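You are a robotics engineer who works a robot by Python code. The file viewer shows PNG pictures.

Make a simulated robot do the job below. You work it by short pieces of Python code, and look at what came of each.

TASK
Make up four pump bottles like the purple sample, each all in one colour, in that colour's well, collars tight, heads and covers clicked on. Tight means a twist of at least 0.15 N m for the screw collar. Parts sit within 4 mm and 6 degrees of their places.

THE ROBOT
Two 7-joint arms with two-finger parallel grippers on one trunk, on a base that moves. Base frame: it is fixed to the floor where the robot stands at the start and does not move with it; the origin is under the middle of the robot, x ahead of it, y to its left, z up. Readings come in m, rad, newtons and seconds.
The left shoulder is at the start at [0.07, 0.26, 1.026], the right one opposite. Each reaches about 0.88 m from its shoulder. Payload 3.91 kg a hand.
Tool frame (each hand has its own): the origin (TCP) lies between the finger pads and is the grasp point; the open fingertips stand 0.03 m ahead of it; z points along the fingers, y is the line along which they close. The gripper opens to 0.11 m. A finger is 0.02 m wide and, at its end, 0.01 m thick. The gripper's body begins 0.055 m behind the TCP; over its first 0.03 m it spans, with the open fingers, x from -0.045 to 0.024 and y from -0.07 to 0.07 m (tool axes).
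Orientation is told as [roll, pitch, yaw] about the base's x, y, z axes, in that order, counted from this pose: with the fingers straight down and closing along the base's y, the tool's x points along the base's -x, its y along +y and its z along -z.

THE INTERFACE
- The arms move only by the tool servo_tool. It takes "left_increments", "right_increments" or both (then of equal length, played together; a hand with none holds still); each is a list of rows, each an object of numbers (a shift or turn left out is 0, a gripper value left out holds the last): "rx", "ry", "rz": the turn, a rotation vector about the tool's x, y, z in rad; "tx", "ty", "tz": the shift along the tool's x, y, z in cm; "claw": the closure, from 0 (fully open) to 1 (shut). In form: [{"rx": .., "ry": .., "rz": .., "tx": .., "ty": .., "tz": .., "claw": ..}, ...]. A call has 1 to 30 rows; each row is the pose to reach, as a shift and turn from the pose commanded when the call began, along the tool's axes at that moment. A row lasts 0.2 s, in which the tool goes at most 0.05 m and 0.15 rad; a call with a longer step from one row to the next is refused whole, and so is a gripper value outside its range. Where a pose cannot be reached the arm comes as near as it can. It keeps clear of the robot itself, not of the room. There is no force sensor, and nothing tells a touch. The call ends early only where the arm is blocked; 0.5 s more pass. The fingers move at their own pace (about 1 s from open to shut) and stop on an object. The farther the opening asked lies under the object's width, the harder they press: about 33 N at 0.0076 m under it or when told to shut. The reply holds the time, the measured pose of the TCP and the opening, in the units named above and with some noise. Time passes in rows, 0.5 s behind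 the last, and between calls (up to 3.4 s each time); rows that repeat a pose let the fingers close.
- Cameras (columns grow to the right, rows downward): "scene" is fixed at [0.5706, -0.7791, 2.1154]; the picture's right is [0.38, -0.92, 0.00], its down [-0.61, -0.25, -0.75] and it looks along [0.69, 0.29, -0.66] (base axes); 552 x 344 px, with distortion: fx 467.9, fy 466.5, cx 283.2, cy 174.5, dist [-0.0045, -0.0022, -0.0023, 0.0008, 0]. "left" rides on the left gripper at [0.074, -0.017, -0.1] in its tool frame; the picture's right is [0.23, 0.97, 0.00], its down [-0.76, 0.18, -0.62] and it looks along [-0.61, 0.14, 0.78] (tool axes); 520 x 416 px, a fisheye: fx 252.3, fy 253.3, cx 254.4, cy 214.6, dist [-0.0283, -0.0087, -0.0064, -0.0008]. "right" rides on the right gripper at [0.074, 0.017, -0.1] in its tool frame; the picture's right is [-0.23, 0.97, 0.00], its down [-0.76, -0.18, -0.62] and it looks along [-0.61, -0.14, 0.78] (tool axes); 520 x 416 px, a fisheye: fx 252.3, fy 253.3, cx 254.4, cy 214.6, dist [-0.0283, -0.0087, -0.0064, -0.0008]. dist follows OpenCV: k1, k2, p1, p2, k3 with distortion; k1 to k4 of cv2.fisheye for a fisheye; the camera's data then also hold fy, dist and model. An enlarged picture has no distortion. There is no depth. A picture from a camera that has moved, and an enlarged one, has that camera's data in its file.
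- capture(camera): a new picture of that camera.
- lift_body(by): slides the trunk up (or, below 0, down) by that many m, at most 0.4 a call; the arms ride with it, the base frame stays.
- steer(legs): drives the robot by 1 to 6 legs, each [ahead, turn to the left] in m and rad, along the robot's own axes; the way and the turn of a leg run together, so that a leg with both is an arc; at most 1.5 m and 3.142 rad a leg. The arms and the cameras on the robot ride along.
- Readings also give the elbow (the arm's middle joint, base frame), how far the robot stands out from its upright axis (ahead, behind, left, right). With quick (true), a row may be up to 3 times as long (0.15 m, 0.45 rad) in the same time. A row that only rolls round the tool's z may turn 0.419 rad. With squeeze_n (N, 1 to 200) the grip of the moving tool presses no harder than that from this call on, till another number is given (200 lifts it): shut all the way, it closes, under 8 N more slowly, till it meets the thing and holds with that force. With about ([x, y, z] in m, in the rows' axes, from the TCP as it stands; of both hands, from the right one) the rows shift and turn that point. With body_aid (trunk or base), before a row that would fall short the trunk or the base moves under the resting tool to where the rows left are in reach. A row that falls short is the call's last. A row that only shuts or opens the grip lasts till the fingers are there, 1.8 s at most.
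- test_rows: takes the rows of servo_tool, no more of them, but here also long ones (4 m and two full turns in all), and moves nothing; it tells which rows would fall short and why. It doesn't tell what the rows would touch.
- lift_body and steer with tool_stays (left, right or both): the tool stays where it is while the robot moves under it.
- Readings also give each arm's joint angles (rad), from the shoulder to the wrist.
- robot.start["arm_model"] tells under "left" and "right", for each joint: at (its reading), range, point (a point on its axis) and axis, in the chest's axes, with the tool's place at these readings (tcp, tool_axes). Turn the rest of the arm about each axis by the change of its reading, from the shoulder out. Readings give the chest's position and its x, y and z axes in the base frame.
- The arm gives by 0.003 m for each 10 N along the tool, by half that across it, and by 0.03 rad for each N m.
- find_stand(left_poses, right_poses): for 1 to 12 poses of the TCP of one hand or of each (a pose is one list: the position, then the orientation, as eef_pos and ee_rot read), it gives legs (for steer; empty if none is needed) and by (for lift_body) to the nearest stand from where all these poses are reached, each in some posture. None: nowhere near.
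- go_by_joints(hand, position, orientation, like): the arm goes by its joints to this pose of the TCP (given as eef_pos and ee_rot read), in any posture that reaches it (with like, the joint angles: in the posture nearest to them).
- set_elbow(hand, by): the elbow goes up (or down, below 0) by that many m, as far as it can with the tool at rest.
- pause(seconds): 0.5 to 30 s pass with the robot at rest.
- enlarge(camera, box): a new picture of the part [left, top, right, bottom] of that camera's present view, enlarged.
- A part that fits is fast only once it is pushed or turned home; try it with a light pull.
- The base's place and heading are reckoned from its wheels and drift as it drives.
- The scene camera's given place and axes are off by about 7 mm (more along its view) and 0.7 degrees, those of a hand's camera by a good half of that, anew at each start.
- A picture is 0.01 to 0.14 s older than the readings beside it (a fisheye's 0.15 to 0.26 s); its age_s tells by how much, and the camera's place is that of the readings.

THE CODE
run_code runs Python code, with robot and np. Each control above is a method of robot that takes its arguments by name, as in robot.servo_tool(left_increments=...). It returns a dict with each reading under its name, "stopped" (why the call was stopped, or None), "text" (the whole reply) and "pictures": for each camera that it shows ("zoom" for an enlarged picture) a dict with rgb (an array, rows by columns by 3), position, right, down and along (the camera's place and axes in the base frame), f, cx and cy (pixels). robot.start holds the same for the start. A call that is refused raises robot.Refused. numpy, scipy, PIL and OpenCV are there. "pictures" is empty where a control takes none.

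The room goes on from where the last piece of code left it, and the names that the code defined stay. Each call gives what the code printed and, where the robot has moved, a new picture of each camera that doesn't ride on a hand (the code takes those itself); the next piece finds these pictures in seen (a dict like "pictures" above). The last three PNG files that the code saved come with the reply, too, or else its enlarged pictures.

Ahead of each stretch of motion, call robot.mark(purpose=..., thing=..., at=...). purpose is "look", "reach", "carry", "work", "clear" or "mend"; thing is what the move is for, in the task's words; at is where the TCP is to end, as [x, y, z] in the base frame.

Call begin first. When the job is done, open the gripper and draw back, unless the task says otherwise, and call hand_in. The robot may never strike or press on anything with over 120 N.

Request:
begin()

```text
The code runs in /workdir/runs/start0.
t: 0.0
left_eef_pos: [0.5465, 0.3174, 1.054]
left_ee_rot: [-0.001, 0.0, 0.001]
left_width: 0.1101
left_joint angles: [2.468, 0.415, -2.335, 1.393, -1.461, 0.833, 2.272]
left_elbow: [0.3076, 0.387, 1.2906]
right_eef_pos: [0.3561, -0.1504, 1.0706]
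right_ee_rot: [0.001, -0.001, 0.0]
right_width: 0.1097
right_joint angles: [2.461, 0.442, -1.559, 2.108, -1.459, 0.89, -2.986]
right_elbow: [0.2938, -0.3968, 1.3029]
trunk travel left (down, up): [-0.536, 0.404]
robot x, y, heading: [0.0017, 0.0039, -0.002]
stands out: [0.601, 0.284, 0.476, 0.453]
chest position: [0.0, 0.0008, 1.0267]
chest axes: [[1.0, 0.0, -0.0002], [0.0, 1.0, 0.0], [0.0002, 0.0, 1.0]]
at 0 s; pictures: scene
```

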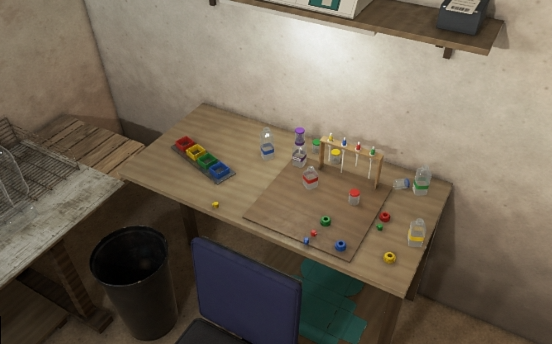

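```python
import json
print(robot.start.keys())
for k,v in robot.start.items():
    if k not in ('pictures','text'): print(k, v)
p=robot.start['pictures']['scene']
print({k:v for k,v in p.items() if k!='rgb'})
from PIL import Image
r=robot.enlarge(camera='scene', box=[240,110,440,275])
print({k:v for k,v in r['pictures']['zoom'].items() if k!='rgb'}, r['pictures']['zoom']['rgb'].shape)
```

```text
dict_keys(['stopped', 'text', 't', 'left_eef_pos', 'left_ee_rot', 'left_width', 'left_joint angles', 'left_elbow', 'right_eef_pos', 'right_ee_rot', 'right_width', 'right_joint angles', 'right_elbow', 'trunk travel left (down, up)', 'robot x, y, heading', 'stands out', 'chest position', 'chest axes', 'pictures', 'arm_model'])
stopped None
t 0.0
left_eef_pos [0.5465, 0.3174, 1.054]
left_ee_rot [-0.001, 0.0, 0.001]
left_width 0.1101
left_joint angles [2.468, 0.415, -2.335, 1.393, -1.461, 0.833, 2.272]
left_elbow [0.3076, 0.387, 1.2906]
right_eef_pos [0.3561, -0.1504, 1.0706]
right_ee_rot [0.001, -0.001, 0.0]
right_width 0.1097
right_joint angles [2.461, 0.442, -1.559, 2.108, -1.459, 0.89, -2.986]
right_elbow [0.2938, -0.3968, 1.3029]
trunk travel left (down, up) [-0.536, 0.404]
robot x, y, heading [0.0017, 0.0039, -0.002]
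stands out [0.601, 0.284, 0.476, 0.453]
chest position [0.0, 0.0008, 1.0267]
chest axes [[1.0, 0.0, -0.0002], [0.0, 1.0, 0.0], [0.0002, 0.0, 1.0]]
arm_model {'left': {'at': [2.46755, 0.41556, -2.33438, 1.3933, -1.45997, 0.83252, 2.27259], 'range': [[-1.15192, 2.96706], [-0.40143, 2.56563], [-2.56563, 2.56563], [0.03491, 2.51327], [-1.46608, 1.46608], [-2.00713, 2.00713], [-3.00197, 3.00197]], 'point': [[0.0698, 0.1877, 0.0001], [0.0698, 0.2601, 0.0001], [0.1346, 0.3059, 0.0813], [0.3083, 0.3924, 0.2643], [0.5101, 0.2739, 0.27], [0.5472, 0.3177, 0.2178], [0.5472, 0.3177, 0.1628]], 'axis': [[0.0, -1.0, 0.0], [-0.7814, 0.0, 0.624], [-0.5709, -0.4037, -0.7149], [0.3902, 0.6327, -0.6689], [-0.4344, -0.514, -0.7397], [-0.7637, 0.6456, -0.0001], [-0.0001, 0.0, 1.0]], 'slides': [False, False, False, False, False, False, False], 'tcp': [0.5472, 0.3177, 0.0278], 'tool_axes': [[-1.0, 0.0, -0.0001], [0.0, 1.0, 0.0], [0.0001, 0.0, -1.0]]}, 'right': {'at': [2.46039, 0.44087, -1.55893, 2.10906, -1.45997, 0.89047, -2.98591], 'range': [[-1.15192, 2.96706], [-0.40143, 2.56563], [-2.56563, 2.56563], [0.03491, 2.51327], [-1.46608, 1.46608], [-2.00713, 2.00713], [-3.00197, 3.00197]], 'point': [[0.0698, -0.1878, 0.0001], [0.0698, -0.2602, 0.0001], [0.1345, -0.3086, 0.0798], [0.2933, -0.3936, 0.2765], [0.2966, -0.1596, 0.2845], [0.3561, -0.1503, 0.2357], [0.356, -0.1502, 0.1807]], 'axis': [[0.0, -1.0, 0.0], [0.7769, 0.0, -0.6296], [0.5694, -0.4267, 0.7026], [-0.7801, -0.0108, 0.6256], [0.6219, 0.0973, 0.7771], [-0.1551, 0.9879, 0.0005], [-0.0006, 0.0004, -1.0]], 'slides': [False, False, False, False, False, False, False], 'tcp': [0.3559, -0.1502, 0.0457], 'tool_axes': [[-1.0, -0.0001, 0.0006], [-0.0001, 1.0, 0.0004], [-0.0006, 0.0004, -1.0]]}}
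{'position': array([ 0.5706, -0.7791,  2.1154]), 'right': array([ 0.3825, -0.9239,  0.    ]), 'down': array([-0.6117, -0.2533, -0.7495]), 'along': array([ 0.6925,  0.2867, -0.662 ]), 'f': 467.9, 'cx': 283.2, 'cy': 174.5, 'fy': 466.5, 'dist': array([-0.0045, -0.0022, -0.0023,  0.0008,  0.    ]), 'model': 'radial', 'age_s': 0.072}
{'position': array([ 0.5706, -0.7791,  2.1154]), 'right': array([ 0.3825, -0.9239,  0.    ]), 'down': array([-0.6117, -0.2533, -0.7495]), 'along': array([ 0.6925,  0.2867, -0.662 ]), 'f': 978.5, 'cx': 157.1, 'cy': 135.1, 'age_s': 0.072} (347, 552, 3)
at 0 s; pictures: 002_zoom.png
```

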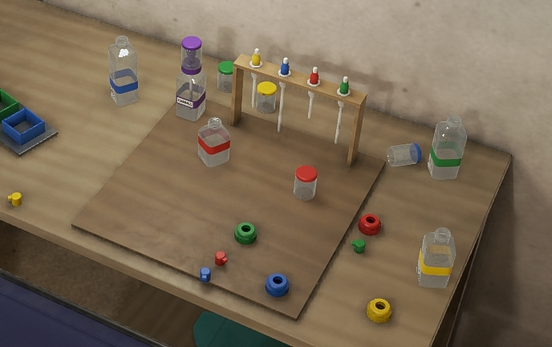

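```python
Z={}
def zoom(cam,box,name=None,save=True):
    r=robot.enlarge(camera=cam, box=box)
    p=r['pictures']['zoom']
    if name:
        Z[name]=p
        im=Image.fromarray(p['rgb'])
        im=im.resize((im.width*2,im.height*2),Image.LANCZOS)
        im.save(name+'.png')
    return p
zoom('scene',[252,118,348,178],'a')
zoom('scene',[296,124,392,204],'b')
zoom('scene',[168,128,248,188],'c')
for k in 'abc': print({kk:v for kk,v in Z[k].items() if kk in('f','cx','cy')},Z[k]['rgb'].shape)
```

```text
{'f': 2689.6, 'cx': 179.3, 'cy': 325.7} (347, 552, 3)
{'f': 2021.7, 'cx': 13.4, 'cy': 218.5} (347, 552, 3)
{'f': 2694.6, 'cx': 709.2, 'cy': 268.3} (347, 552, 3)
at 0 s; pictures: a.png, b.png, c.png
```

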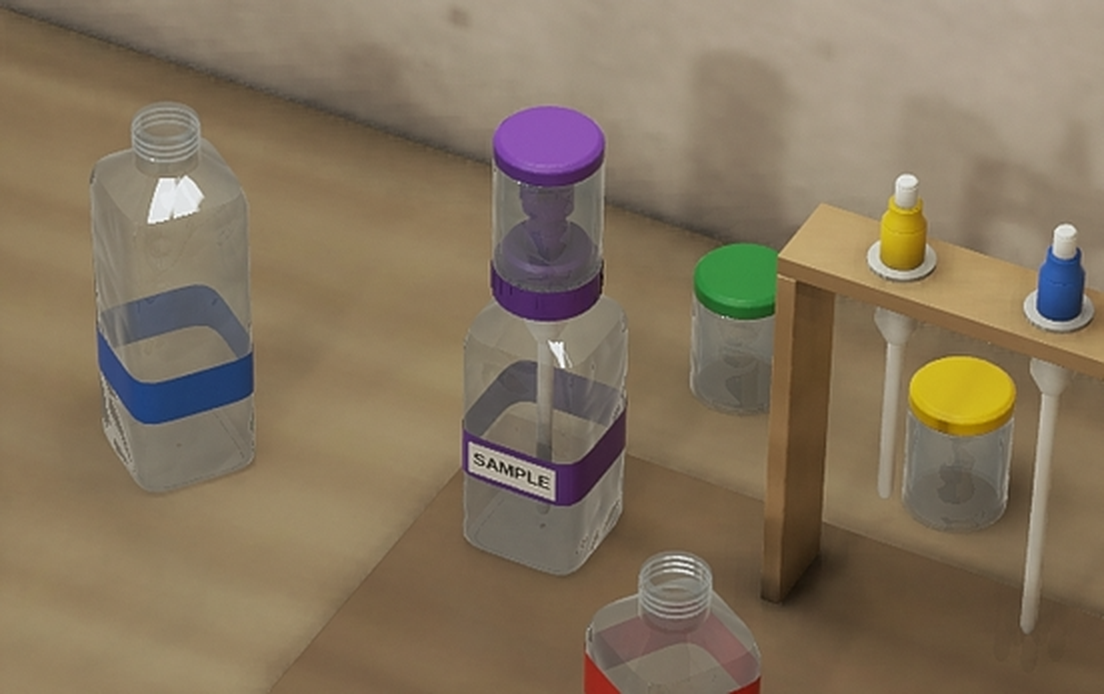

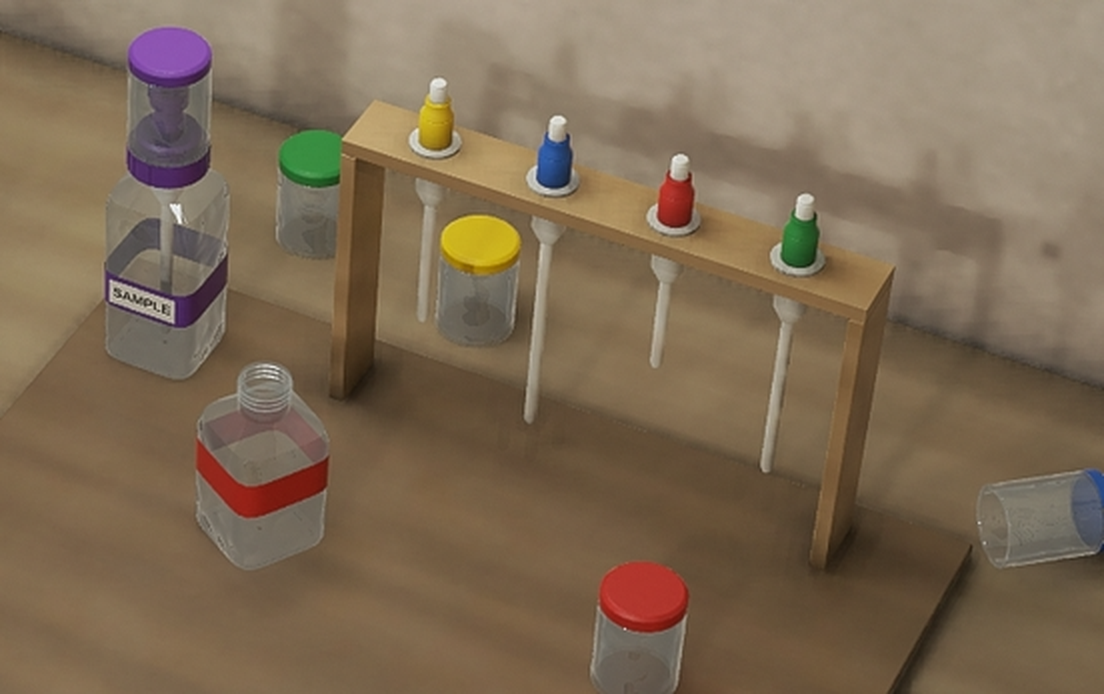

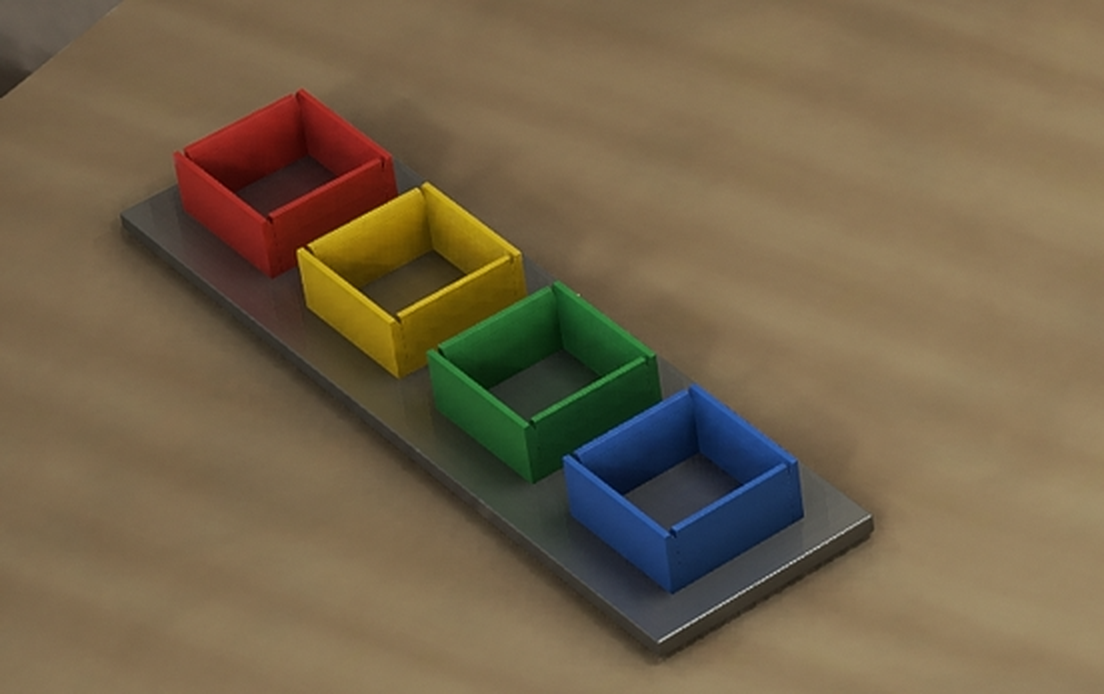

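```python
zoom('scene',[292,204,368,256],'d')
zoom('scene',[366,200,438,270],'e')
zoom('scene',[380,158,452,203],'f')
```

```text
at 0 s; pictures: d.png, e.png, f.png
```

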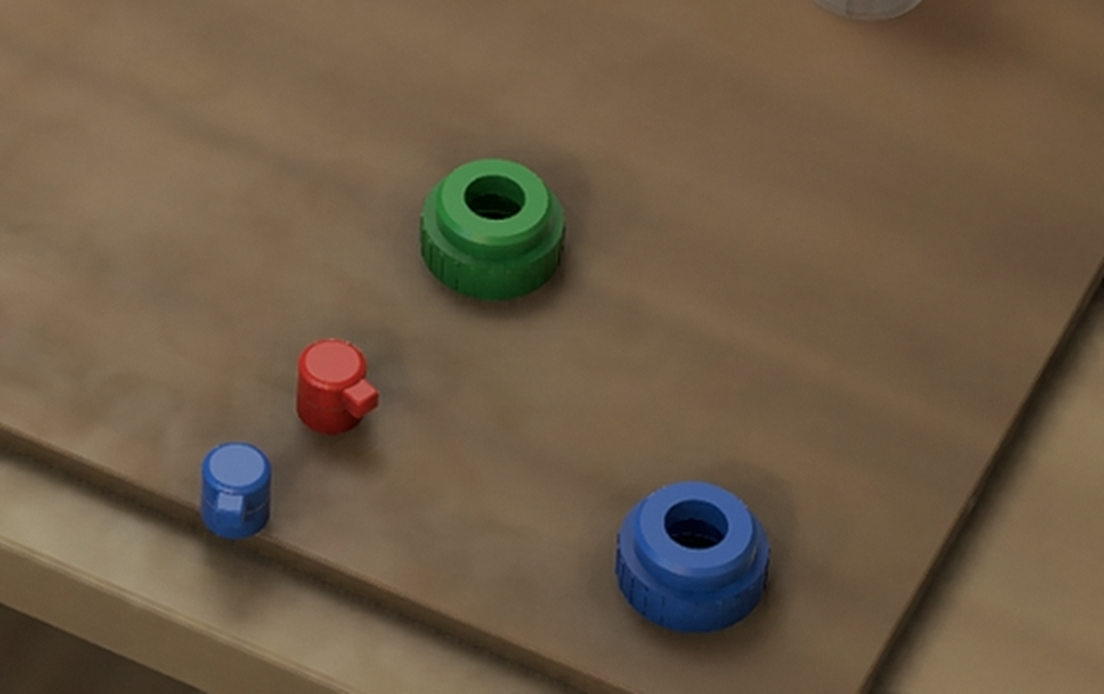

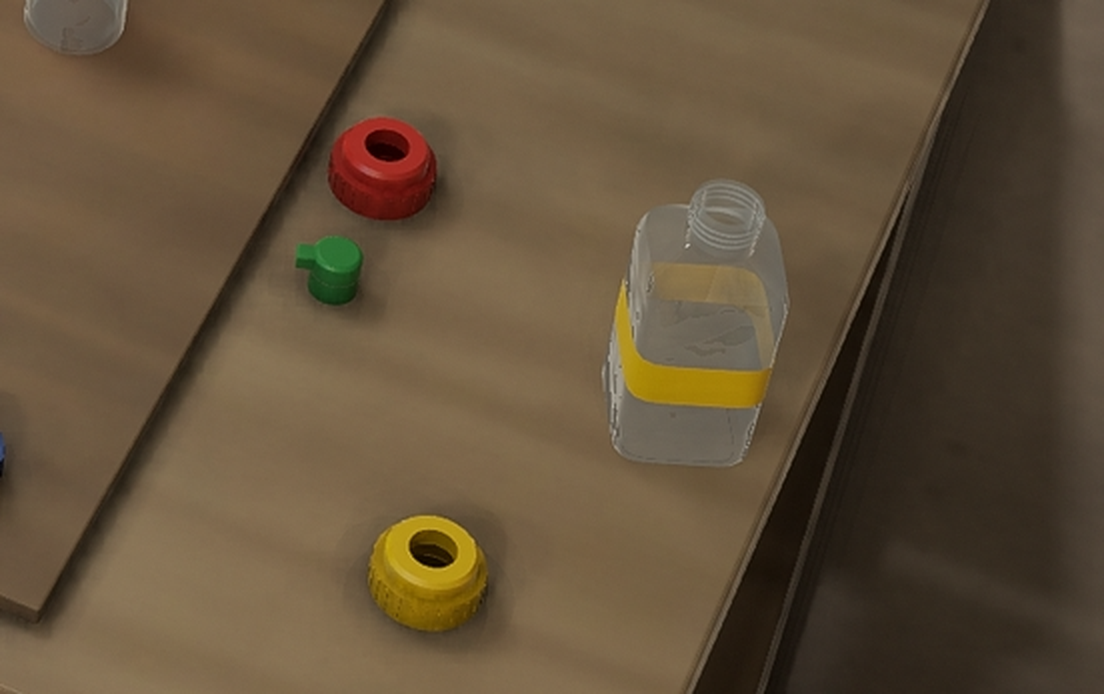

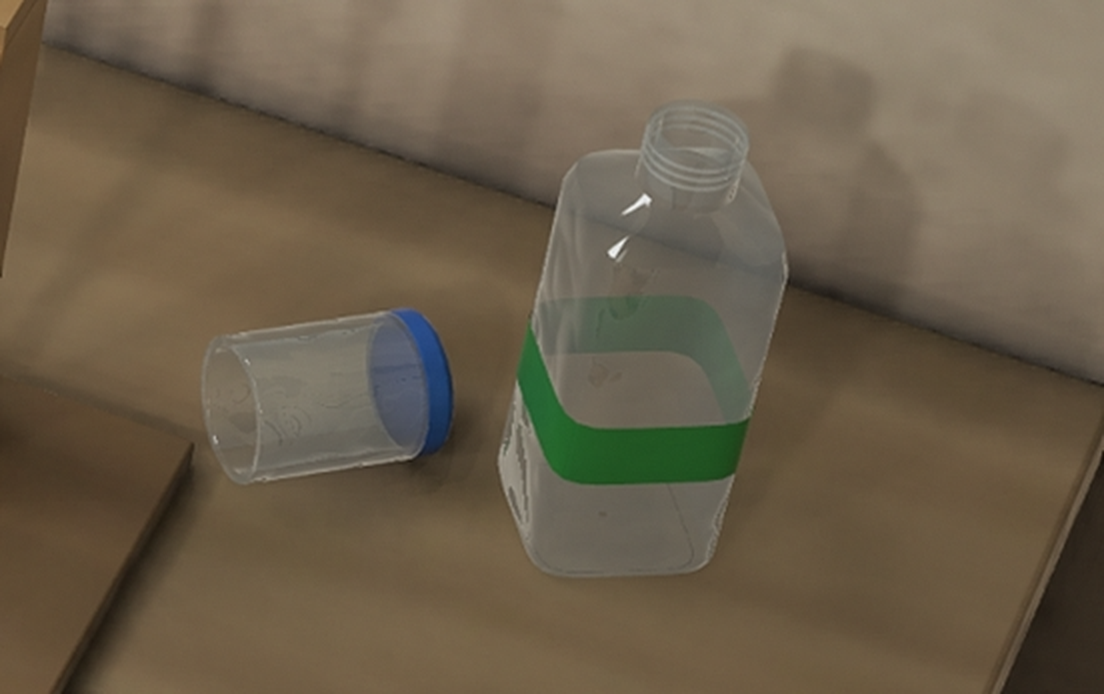

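```python
zoom('scene',[196,190,244,220],'g')
zoom('scene',[276,122,324,152],'h')
zoom('scene',[80,170,440,344],'i')
```

```text
at 0 s; pictures: g.png, h.png, i.png
```

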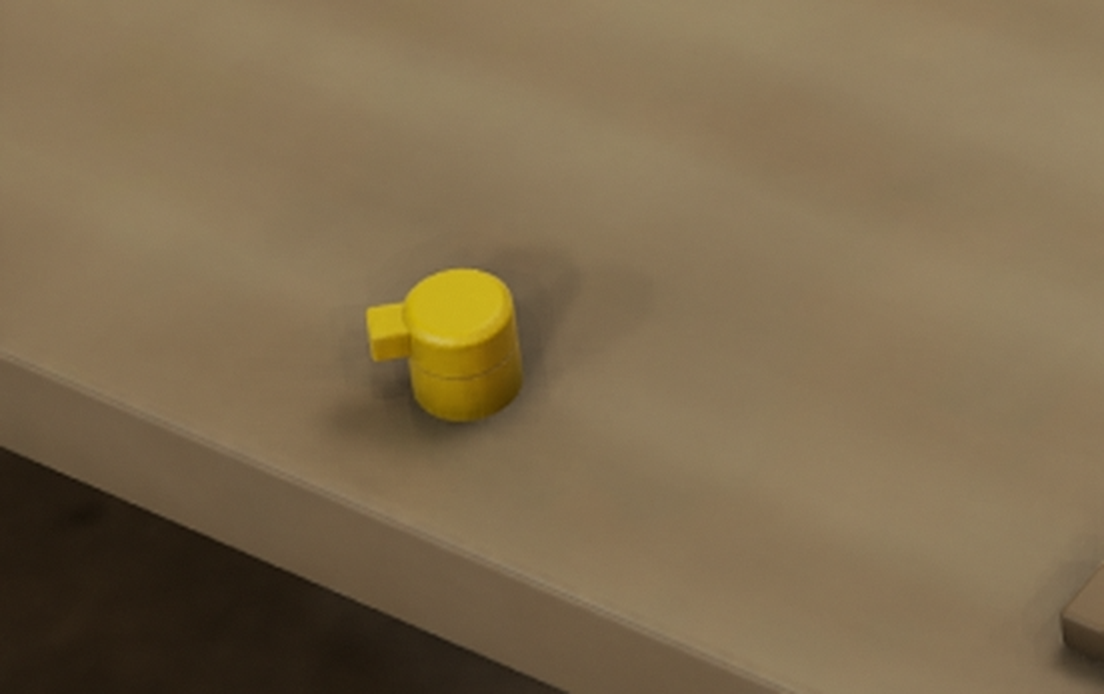

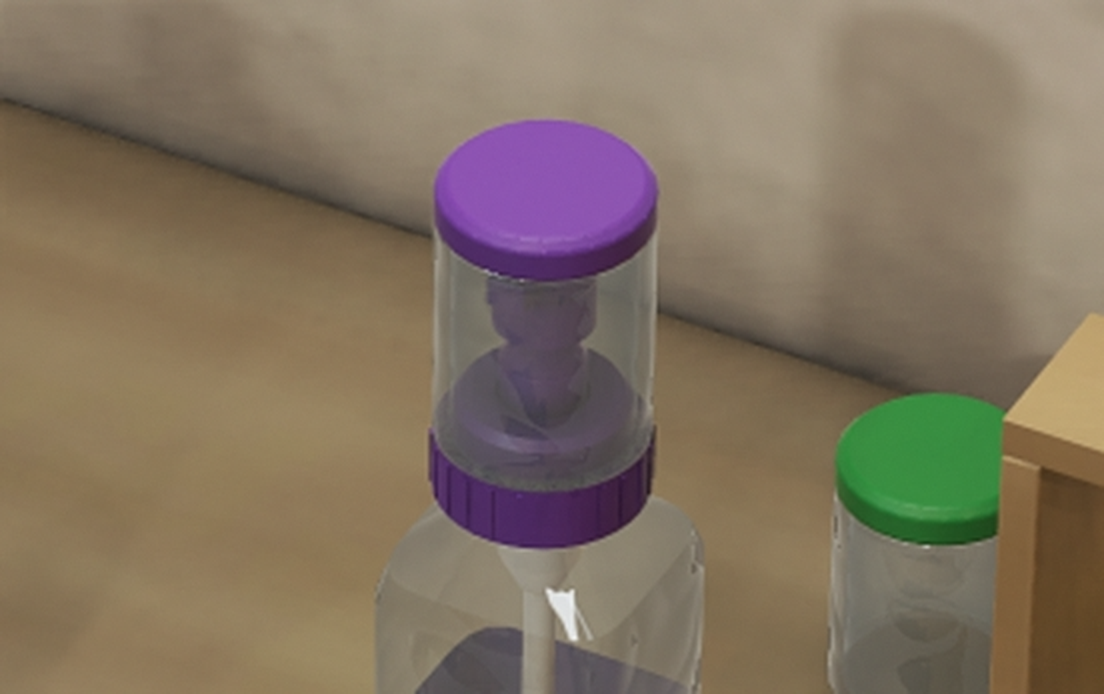

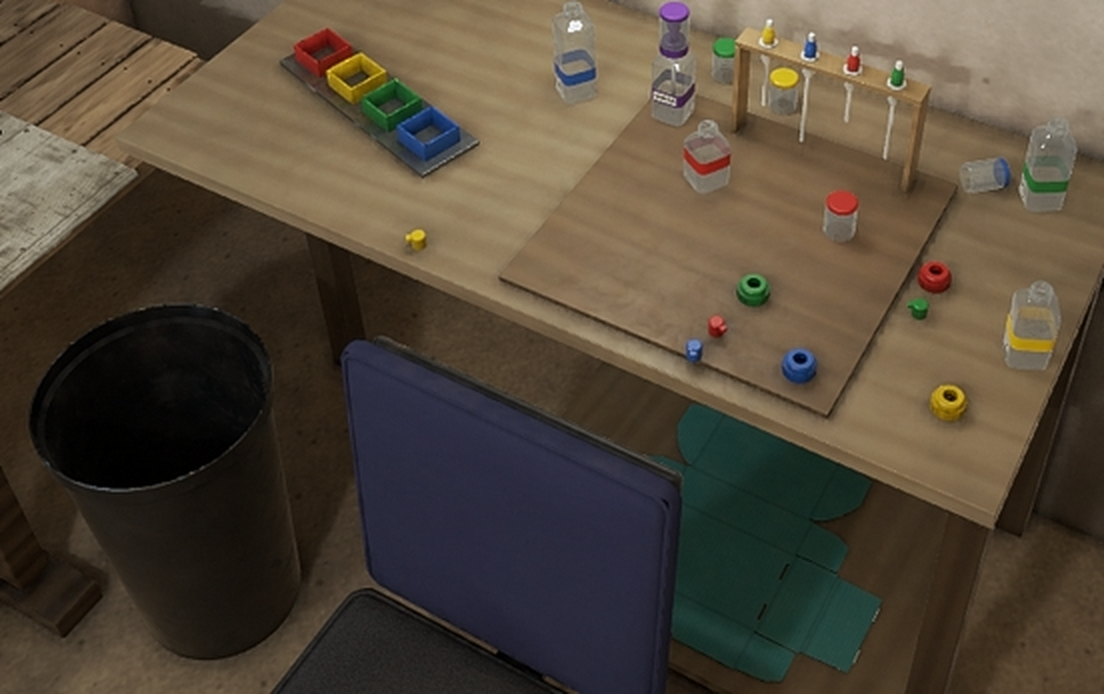

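```python
def cap(cam,name=None,scale=2):
    r=robot.capture(camera=cam)
    p=r['pictures'][cam]
    if name:
        Z[name]=p
        im=Image.fromarray(p['rgb']); im=im.resize((im.width*scale,im.height*scale),Image.LANCZOS); im.save(name+'.png')
    return p
p=cap('left','l0'); print({k:v for k,v in p.items() if k!='rgb'})
p=cap('right','r0');print({k:v for k,v in p.items() if k!='rgb'})
p=cap('scene','s0')
```

```text
{'position': array([0.4743, 0.3003, 1.1539]), 'right': array([-0.2297,  0.9732,  0.0011]), 'down': array([0.7617, 0.1791, 0.6226]), 'along': array([ 0.6058,  0.1438, -0.7825]), 'f': 252.3, 'cx': 254.4, 'cy': 214.6, 'fy': 253.3, 'dist': array([-0.0283, -0.0087, -0.0064, -0.0008]), 'model': 'fisheye', 'age_s': 0.226}
{'position': array([ 0.2832, -0.1322,  1.1726]), 'right': array([0.2275, 0.9738, 0.0016]), 'down': array([ 0.7618, -0.179 ,  0.6225]), 'along': array([ 0.6065, -0.1405, -0.7826]), 'f': 252.3, 'cx': 254.4, 'cy': 214.6, 'fy': 253.3, 'dist': array([-0.0283, -0.0087, -0.0064, -0.0008]), 'model': 'fisheye', 'age_s': 0.225}
at 0 s; pictures: l0.png, r0.png, s0.png
```

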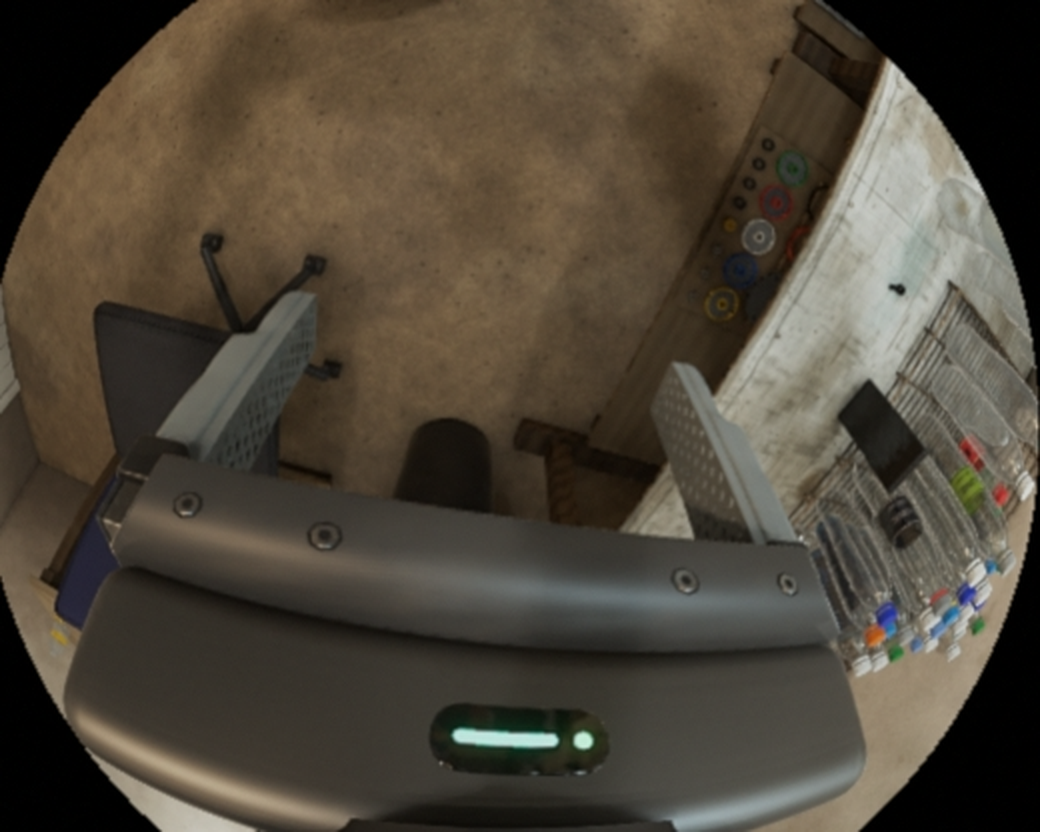

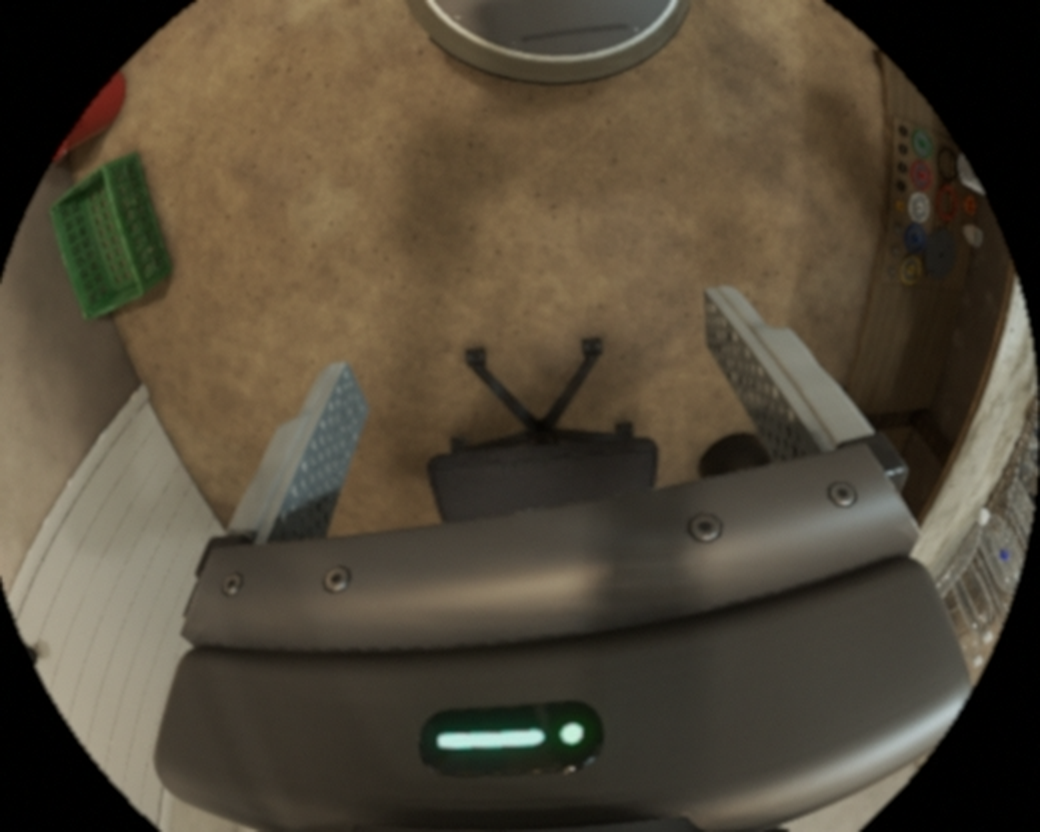

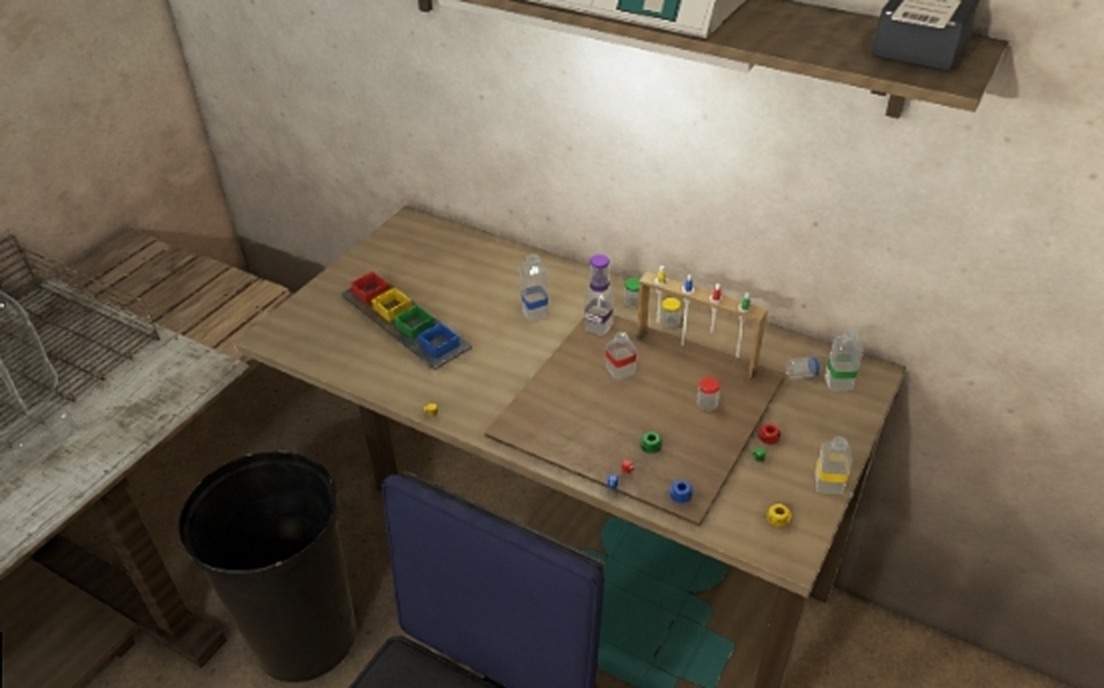

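```python
import cv2
def ray(p,u,v):
    f=p['f']; fy=p.get('fy',f)
    K=np.array([[f,0,p['cx']],[0,fy,p['cy']],[0,0,1.]])
    if p.get('model')=='fisheye':
        x=(u-p['cx'])/f; y=(v-p['cy'])/fy
        td=np.hypot(x,y); k=p['dist']; th=td
        for _ in range(30):
            g=th*(1+k[0]*th**2+k[1]*th**4+k[2]*th**6+k[3]*th**8)-td
            dg=1+3*k[0]*th**2+5*k[1]*th**4+7*k[2]*th**6+9*k[3]*th**8
            th-=g/dg
        d=np.array([np.sin(th)*x/max(td,1e-9),np.sin(th)*y/max(td,1e-9),np.cos(th)])
    elif p.get('model')=='radial':
        q=cv2.undistortPoints(np.array([[[u,v]]],float),K,np.array(p['dist']))[0,0]
        d=np.array([q[0],q[1],1.])
    else:
        d=np.array([(u-p['cx'])/f,(v-p['cy'])/fy,1.])
    w=d[0]*p['right']+d[1]*p['down']+d[2]*p['along']
    return np.array(p['position']),w/np.linalg.norm(w)
def proj(p,X):
    X=np.asarray(X,float)
    d=X-p['position']; c=np.stack([d@p['right'],d@p['down'],d@p['along']],-1)
    f=p['f']; fy=p.get('fy',f)
    if p.get('model')=='fisheye':
        r=np.hypot(c[...,0],c[...,1]); th=np.arctan2(r,c[...,2]); k=p['dist']
        td=th*(1+k[0]*th**2+k[1]*th**4+k[2]*th**6+k[3]*th**8)
        x=td*c[...,0]/np.maximum(r,1e-12); y=td*c[...,1]/np.maximum(r,1e-12)
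    else:
        x=c[...,0]/c[...,2]; y=c[...,1]/c[...,2]
        if p.get('model')=='radial':
            k1,k2,p1,p2,k3=p['dist']; r2=x*x+y*y; s=1+k1*r2+k2*r2**2+k3*r2**3
            x,y=x*s+2*p1*x*y+p2*(r2+2*x*x), y*s+p1*(r2+2*y*y)+2*p2*x*y
    return np.stack([f*x+p['cx'],fy*y+p['cy']],-1)
def U(u,s=2): return (u+0.5)/s-0.5
def onz(name,u,v,z,s=2):
    o,d=ray(Z[name],U(u,s),U(v,s)); return o+d*(z-o[2])/d[2]
def tri(obs,s=2):
    A=np.zeros((3,3));b=np.zeros(3);R=[]
    for n,u,v in obs:
        o,d=ray(Z[n],U(u,s),U(v,s)); M=np.eye(3)-np.outer(d,d);A+=M;b+=M@o;R.append((o,M))
    X=np.linalg.solve(A,b); return X,[round(float(np.linalg.norm(M@(X-o))),4) for o,M in R]
np.set_printoptions(precision=4,suppress=True,linewidth=160)
for z in (0.72,0.76,0.8,0.85,0.9):
    print(z,[onz('s0',u,v,z)[:2] for u,v in [(237,345),(408,208),(905,367),(808,587)]])
print('bin bottom',onz('s0',300,678,0), 'tableleg',onz('s0',384,488,0), onz('s0',822,600,0))
print('wall floor', onz('s0',840,590,0),onz('s0',1104,690,0))
print('chair wheels L',[onz('l0',u,v,0.03) for u,v in [(212,242),(314,265),(332,370)]])
print('chair wheels R',[onz('r0',u,v,0.03) for u,v in [(476,356),(591,346),(624,430),(457,443)]])
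print('bin L',onz('l0',450,420,0),'R',onz('r0',700,460,0))
print('bench foot',onz('l0',518,428,0),onz('s0',215,655,0))
print('door', [onz('r0',u,v,0) for u,v in [(143,388),(225,525),(110,318)]], 'crate',[onz('r0',u,v,0) for u,v in [(172,270),(140,158)]])
print('base front',onz('r0',550,82,0.1))
print('chair top', tri([('s0',392,477),('l0',170,590)]))
print('seat', tri([('l0',100,305),('r0',430,462)]))
print('bench edge',[onz('l0',u,v,0.8) for u,v in [(885,60),(720,390),(622,528)]], [onz('s0',u,v,0.8) for u,v in [(247,366),(0,570)]])
```

```text
0.72 [array([1.7576, 0.5219]), array([2.4031, 0.4472]), array([ 2.2605, -0.8861]), array([ 1.6091, -0.8056])]
0.76 [array([1.7236, 0.4846]), array([2.3506, 0.412 ]), array([ 2.2121, -0.8831]), array([ 1.5793, -0.8049])]
0.8 [array([1.6896, 0.4473]), array([2.298 , 0.3769]), array([ 2.1636, -0.88  ]), array([ 1.5495, -0.8041])]
0.85 [array([1.647 , 0.4007]), array([2.2324, 0.3329]), array([ 2.1031, -0.8762]), array([ 1.5123, -0.8031])]
0.9 [array([1.6045, 0.354 ]), array([2.1667, 0.289 ]), array([ 2.0425, -0.8723]), array([ 1.4751, -0.8022])]
bin bottom [1.4073 0.2742 0.    ] tableleg [2.0108 0.3965 0.    ] [ 2.1188 -0.8614  0.    ]
wall floor [ 2.1678 -0.8995  0.    ] [ 2.1234 -1.542   0.    ]
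chair wheels L [array([ 0.922 , -0.3773,  0.03  ]), array([ 0.9547, -0.0759,  0.03  ]), array([ 1.2534, -0.0114,  0.03  ])]
chair wheels R [array([ 0.91  , -0.3663,  0.03  ]), array([ 0.9473, -0.0672,  0.03  ]), array([ 1.2472, -0.008 ,  0.03  ]), array([ 1.1821, -0.4998,  0.03  ])]
bin L [1.3721 0.3372 0.    ] R [1.4604 0.2423 0.    ]
bench foot [1.3557 0.5356 0.    ] [1.3779 0.5062 0.    ]
door [array([ 0.7236, -1.5339,  0.    ]), array([ 1.4115, -1.6017,  0.    ]), array([ 0.4396, -1.5096,  0.    ])] crate [array([ 0.4056, -1.1492,  0.    ]), array([ 0.0422, -1.1093,  0.    ])]
base front [ 0.2733 -0.0448  0.1   ]
chair top (array([ 1.3885, -0.1328,  0.8069]), [0.0965, 0.0965])
seat (array([ 0.9063, -0.4404,  0.4316]), [0.0041, 0.0041])
bench edge [array([0.303 , 0.5762, 0.8   ]), array([0.6606, 0.5396, 0.8   ]), array([0.8541, 0.5179, 0.8   ])] [array([1.6427, 0.3863, 0.8   ]), array([1.0616, 0.4552, 0.8   ])]
at 0 s; pictures: none, as the robot has not moved
```

```python
zoom('left',[0,200,110,360],'lz')
zoom('left',[30,100,200,260],'lz2')
zoom('scene',[360,200,552,344],'sz')
for k in ('lz','lz2'): print({kk:v for kk,v in Z[k].items() if kk!='rgb'})
print(onz('s0',245,268,0),onz('s0',290,290,0))
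```

```text
{'position': array([0.4743, 0.3003, 1.1539]), 'right': array([-0.2297,  0.9732,  0.0011]), 'down': array([0.7617, 0.1791, 0.6226]), 'along': array([ 0.6058,  0.1438, -0.7825]), 'f': 231.3, 'cx': 495.8, 'cy': 23.8, 'age_s': 0.226}
{'position': array([0.4743, 0.3003, 1.1539]), 'right': array([-0.2297,  0.9732,  0.0011]), 'down': array([0.7617, 0.1791, 0.6226]), 'along': array([ 0.6058,  0.1438, -0.7825]), 'f': 387.5, 'cx': 605.5, 'cy': 361.2, 'age_s': 0.226}
[2.7476 1.4434 0.    ] [2.6991 1.2058 0.    ]
at 0 s; pictures: lz.png, lz2.png, sz.png
```

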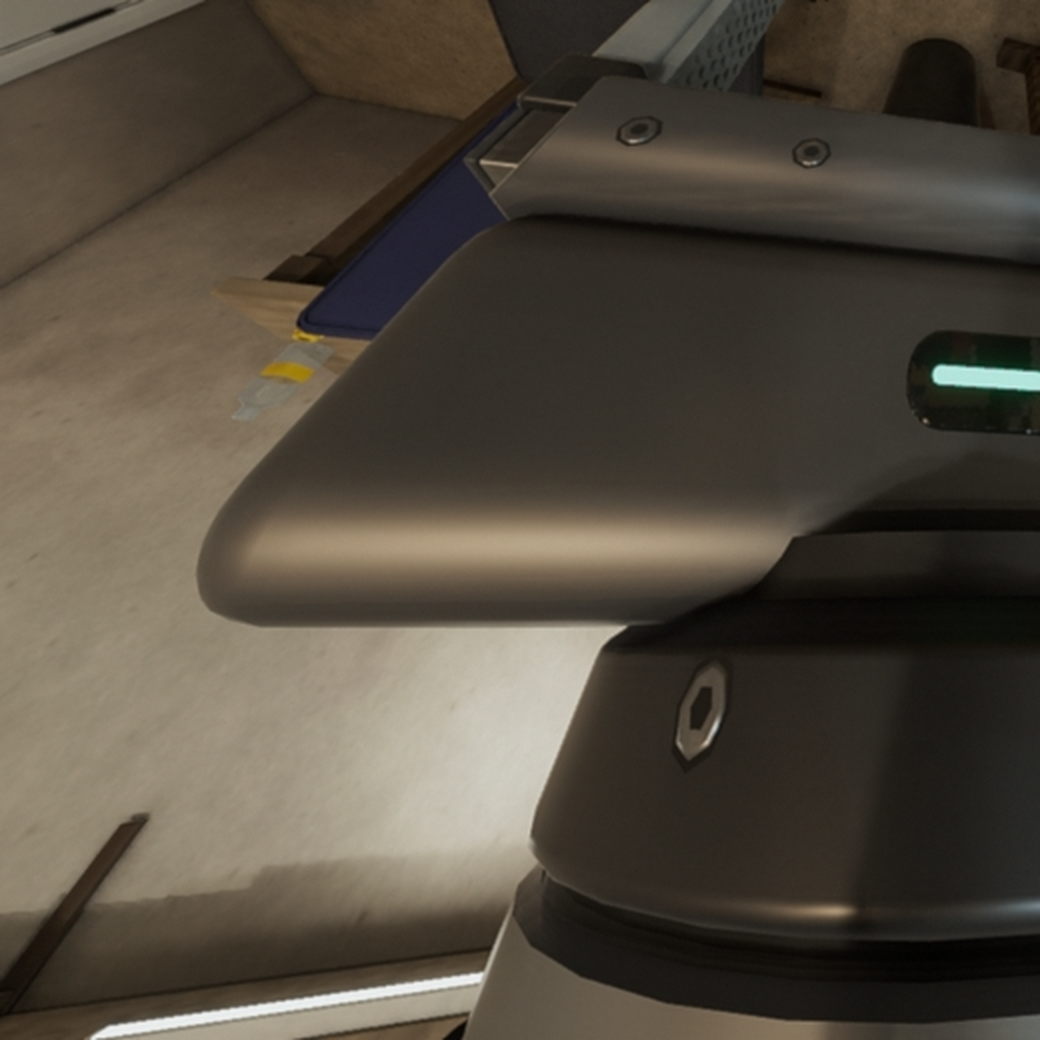

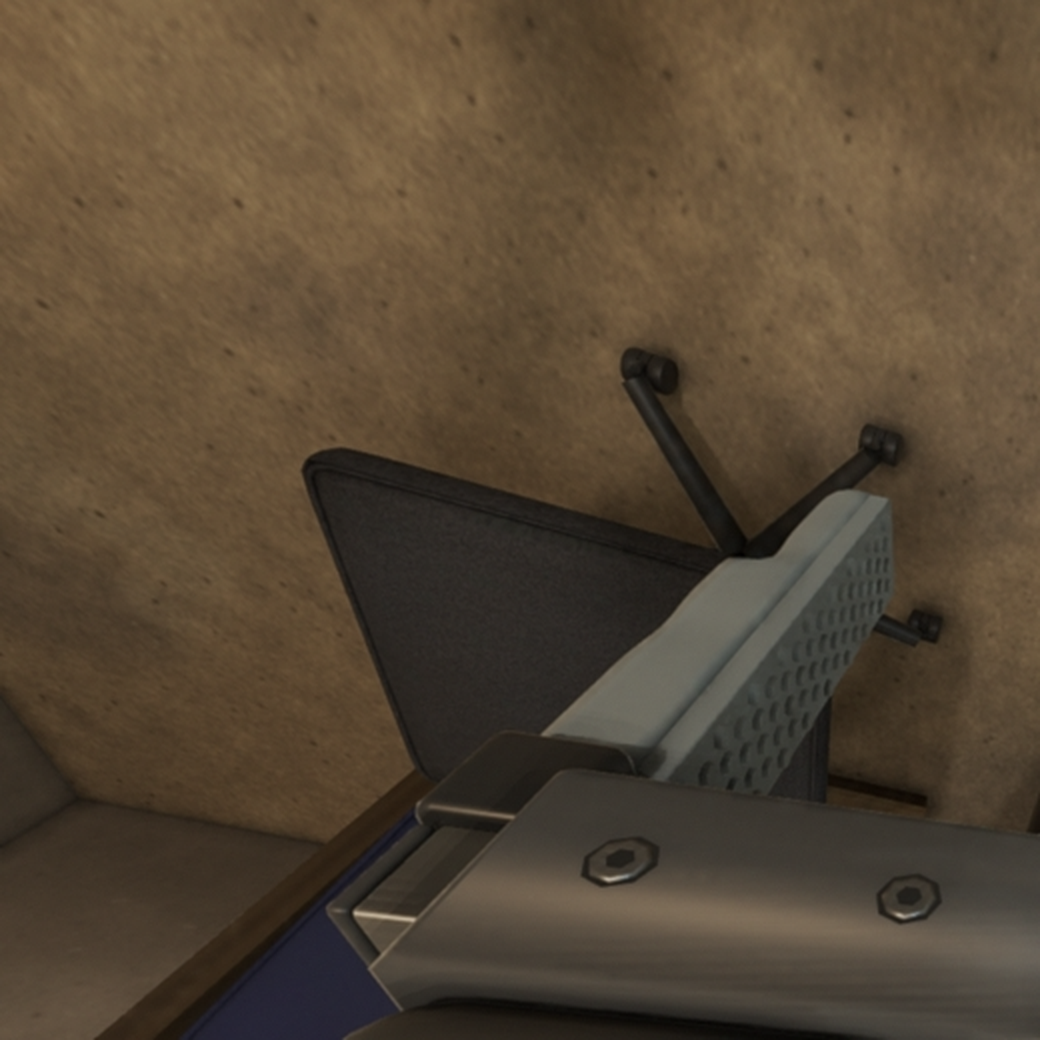

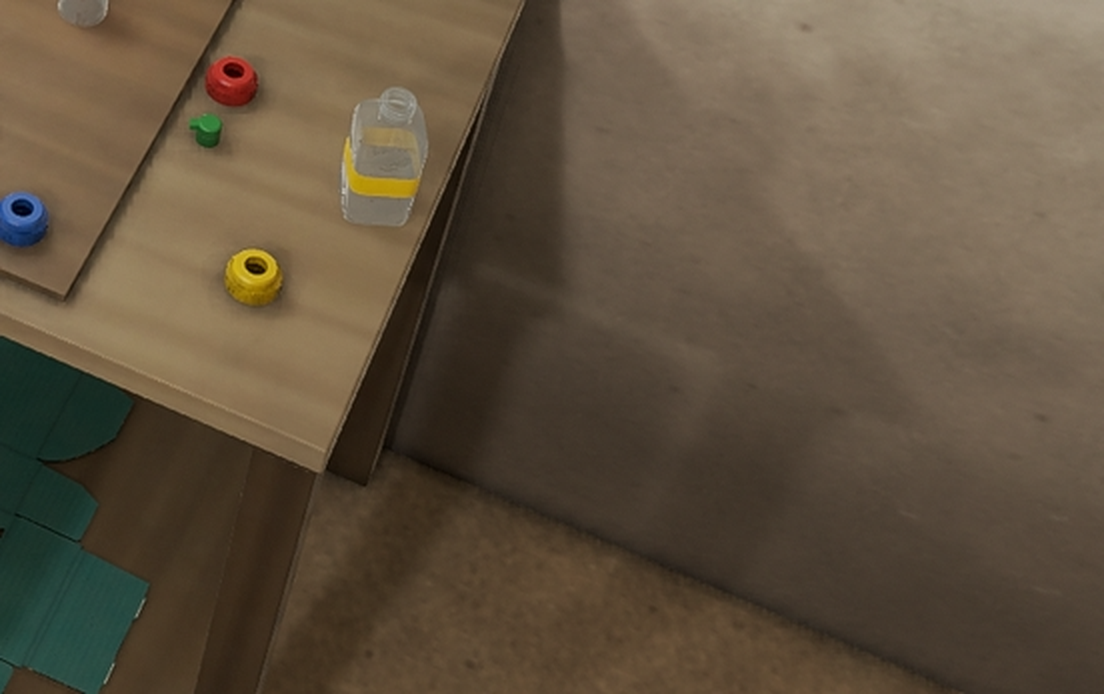

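```python
print('corner',tri([('lz',212,293),('sz',324,454)]))
print('ybottle top',tri([('lz',244,415),('sz',398,97)]))
print('chair top right',tri([('lz',300,325),('i',680,490)]))
print('ycollar',tri([('lz',305,337),('sz',254,275)]))
for z in (0.9,0.95,1.0): print(z,onz('i',348,348,z),onz('i',680,490,z))
print('seat',onz('i',365,592,0.45),onz('i',275,690,0.45),onz('lz2',308,462,0.45),onz('r0',655,443,0.45))
print('bin rim',[(z,onz('i',32,410,z),onz('i',272,375,z),onz('i',190,305,z),onz('i',120,490,z)) for z in (0.4,0.45,0.5)])
```

```text
corner (array([ 1.5594, -0.8012,  0.7936]), [0.0096, 0.0096])
ybottle top (array([ 1.8021, -0.7879,  0.9056]), [0.0065, 0.0065])
chair top right (array([ 1.3982, -0.4971,  0.8799]), [0.0048, 0.0048])
ycollar (array([ 1.6817, -0.7208,  0.8109]), [0.0104, 0.0104])
0.9 [ 1.4141 -0.0987  0.9   ] [ 1.3801 -0.5048  0.9   ]
0.95 [ 1.3794 -0.1267  0.95  ] [ 1.3468 -0.5161  0.95  ]
1.0 [ 1.3447 -0.1547  1.    ] [ 1.3135 -0.5274  1.    ]
seat [ 1.3757 -0.0808  0.45  ] [ 1.2159 -0.0469  0.45  ] [ 0.9116 -0.4445  0.45  ] [0.9394 0.0045 0.45  ]
bin rim [(0.4, array([1.4747, 0.5564, 0.4   ]), array([1.6696, 0.261 , 0.4   ]), array([1.7422, 0.4628, 0.4   ]), array([1.4079, 0.3452, 0.4   ])), (0.45, array([1.4483, 0.5175, 0.45  ]), array([1.6376, 0.2307, 0.45  ]), array([1.7081, 0.4266, 0.45  ]), array([1.3835, 0.3124, 0.45  ])), (0.5, array([1.422 , 0.4785, 0.5   ]), array([1.6056, 0.2004, 0.5   ]), array([1.6739, 0.3904, 0.5   ]), array([1.3591, 0.2796, 0.5   ]))]
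at 0 s; pictures: none, as the robot has not moved
```

```python
zt=0.80
items={
'well_red':('c',284,155,zt+0.035),'well_yellow':('c',411,252,zt+0.035),'well_green':('c',543,353,zt+0.035),'well_blue':('c',682,460,zt+0.035),
'b_blue':('a',180,455,zt),'sample':('a',545,535,zt+0.006),'b_red':('b',260,525,zt+0.006),'b_yellow':('e',678,420,zt),'b_green':('f',612,510,zt),
'p_yellow':('b',435,143,zt+0.17),'p_blue':('b',553,180,zt+0.17),'p_red':('b',674,220,zt+0.17),'p_green':('b',797,260,zt+0.17),
'c_green':('d',493,200,zt+0.035),'c_blue':('d',695,524,zt+0.035),'c_red':('e',386,144,zt+0.03),'c_yellow':('e',433,548,zt+0.03),
'h_red':('d',332,362,zt+0.03),'h_blue':('d',237,466,zt+0.03),'h_green':('e',337,255,zt+0.024),'h_yellow':('g',458,304,zt+0.024),
'v_green':('a',745,275,zt+0.065),'v_yellow':('a',962,390,zt+0.065),'v_red':('b',643,592,zt+0.07),'v_blue':('f',330,395,zt+0.022)}
P0={k:onz(*v) for k,v in items.items()}
for k,v in P0.items(): print(k,v)
for k in ('well_red','well_blue','b_blue','v_green'):
    X=P0[k].copy(); X[2]=0.95
    for side in ('left','right'):
        r=robot.find_stand(**{side+'_poses':[list(X)+[0,0,0]]})
        print(k,side,r['text'])
```

```text
well_red [1.9487 0.2707 0.835 ]
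well_yellow [1.9147 0.1938 0.835 ]
well_green [1.8808 0.1173 0.835 ]
well_blue [1.8464 0.04   0.835 ]
b_blue [ 2.0261 -0.1018  0.8   ]
sample [ 2.0286 -0.2513  0.806 ]
b_red [ 1.9245 -0.3388  0.806 ]
b_yellow [ 1.7829 -0.7964  0.8   ]
b_green [ 2.0645 -0.7643  0.8   ]
p_yellow [ 2.0332 -0.3793  0.97  ]
p_blue [ 2.0272 -0.4384  0.97  ]
p_red [ 2.0198 -0.498   0.97  ]
p_green [ 2.0129 -0.5571  0.97  ]
c_green [ 1.7378 -0.4669  0.835 ]
c_blue [ 1.6465 -0.5544  0.835 ]
c_red [ 1.8505 -0.6665  0.83  ]
c_yellow [ 1.6635 -0.7272  0.83  ]
h_red [ 1.6678 -0.4442  0.83  ]
h_blue [ 1.6228 -0.4331  0.83  ]
h_green [ 1.7926 -0.6622  0.824 ]
h_yellow [ 1.6646 -0.0419  0.824 ]
v_green [ 2.1355 -0.2905  0.865 ]
v_yellow [ 2.1002 -0.3883  0.865 ]
v_red [ 1.8822 -0.5333  0.87  ]
v_blue [ 2.0556 -0.6871  0.822 ]
well_red left legs: [[0.0, 0.278], [1.092, 0.0], [0.0, -1.325]]
by: 0.1
well_red right legs: [[0.0, 0.278], [1.092, 0.0], [0.0, 0.77]]
by: 0.1
well_blue left legs: [[0.0, 0.278], [1.092, 0.0], [0.0, -1.325]]
by: 0.1
well_blue right legs: [[0.0, 0.278], [1.092, 0.0], [0.0, 0.77]]
by: 0.1
b_blue left legs: None
by: None
b_blue right legs: None
by: None
v_green left legs: None
by: None
v_green right legs: None
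by: None
at 0 s; pictures: scene
```

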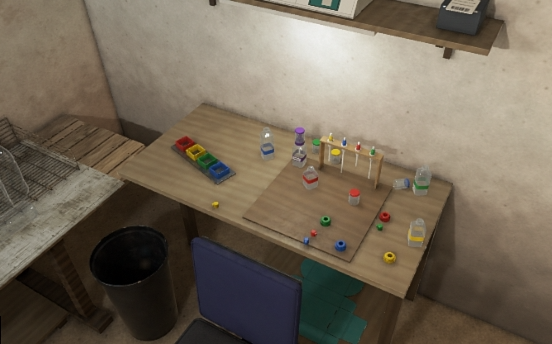

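```python
def stand_of(r):
    legs=r['legs']
    if legs is None: return None
    x,y,h=r.get('robot x, y, heading',[0,0,0])
    for a,t in legs:
        if abs(t)<1e-6: x+=a*np.cos(h); y+=a*np.sin(h)
        else:
            x+=a/t*(np.sin(h+t)-np.sin(h)); y+=-a/t*(np.cos(h+t)-np.cos(h)); h+=t
    return np.round([x,y,h],3), r['by']
for k in ('h_blue','c_green','b_red','h_yellow','c_yellow','b_yellow','v_red','c_red'):
    X=P0[k].copy(); X[2]=0.9
    for side in ('left','right'):
        r=robot.find_stand(**{side+'_poses':[list(X)+[0,0,0]]})
        print(k,side,stand_of(r))
print(r.keys())
for z in (0.6,0.65,0.7,0.75,0.8):
    print(z,'L',[onz('l0',u,v,z)[:2] for u,v in [(885,60),(622,528)]],'R',[onz('r0',u,v,z)[:2] for u,v in [(1015,280),(922,525)]],'S',[onz('s0',u,v,z)[:2] for u,v in [(247,366),(0,562)]])
```

```text
h_blue left (array([ 1.049, -0.826,  0.   ]), 0.0)
h_blue right (array([ 0.9 , -0.75,  1.57]), 0.0)
c_green left (array([ 1.2  , -0.901,  0.   ]), 0.0)
c_green right (array([ 1.124, -0.826,  1.047]), 0.0)
b_red left (array([ 1.2  , -0.901, -0.524]), 0.0)
b_red right None
h_yellow left (array([ 1.05 ,  0.3  , -1.047]), 0.0)
h_yellow right (array([1.05, 0.3 , 0.  ]), 0.0)
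c_yellow left (array([ 1.05, -0.9 ,  0.  ]), 0.0)
c_yellow right (array([ 1.124, -0.826,  0.261]), 0.0)
b_yellow left (array([ 1.2  , -0.901,  0.   ]), 0.0)
b_yellow right (array([ 1.124, -0.826,  0.523]), 0.0)
v_red left (array([ 1.2  , -0.901, -0.524]), 0.0)
v_red right (array([ 1.124, -0.826,  1.57 ]), 0.0)
c_red left (array([ 1.124, -0.826, -0.524]), 0.0)
c_red right (array([ 1.124, -0.826,  1.047]), 0.0)
dict_keys(['stopped', 'text', 'legs', 'by', 'pictures'])
0.6 L [array([0.2062, 0.7322]), array([1.0687, 0.6409])] R [array([0.5911, 0.807 ]), array([1.2723, 0.7251])] S [array([1.8058, 0.5635]), array([1.1503, 0.6578])]
0.65 L [array([0.2304, 0.6932]), array([1.015 , 0.6101])] R [array([0.5642, 0.725 ]), array([1.1859, 0.6503])] S [array([1.765 , 0.5192]), array([1.1312, 0.6104])]
0.7 L [array([0.2546, 0.6542]), array([0.9614, 0.5794])] R [array([0.5373, 0.643 ]), array([1.0995, 0.5754])] S [array([1.7242, 0.4749]), array([1.1121, 0.5629])]
0.75 L [array([0.2788, 0.6152]), array([0.9077, 0.5486])] R [array([0.5104, 0.561 ]), array([1.0132, 0.5005])] S [array([1.6835, 0.4306]), array([1.0929, 0.5155])]
0.8 L [array([0.303 , 0.5762]), array([0.8541, 0.5179])] R [array([0.4835, 0.479 ]), array([0.9268, 0.4257])] S [array([1.6427, 0.3863]), array([1.0738, 0.4681])]
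at 0 s; pictures: scene
```

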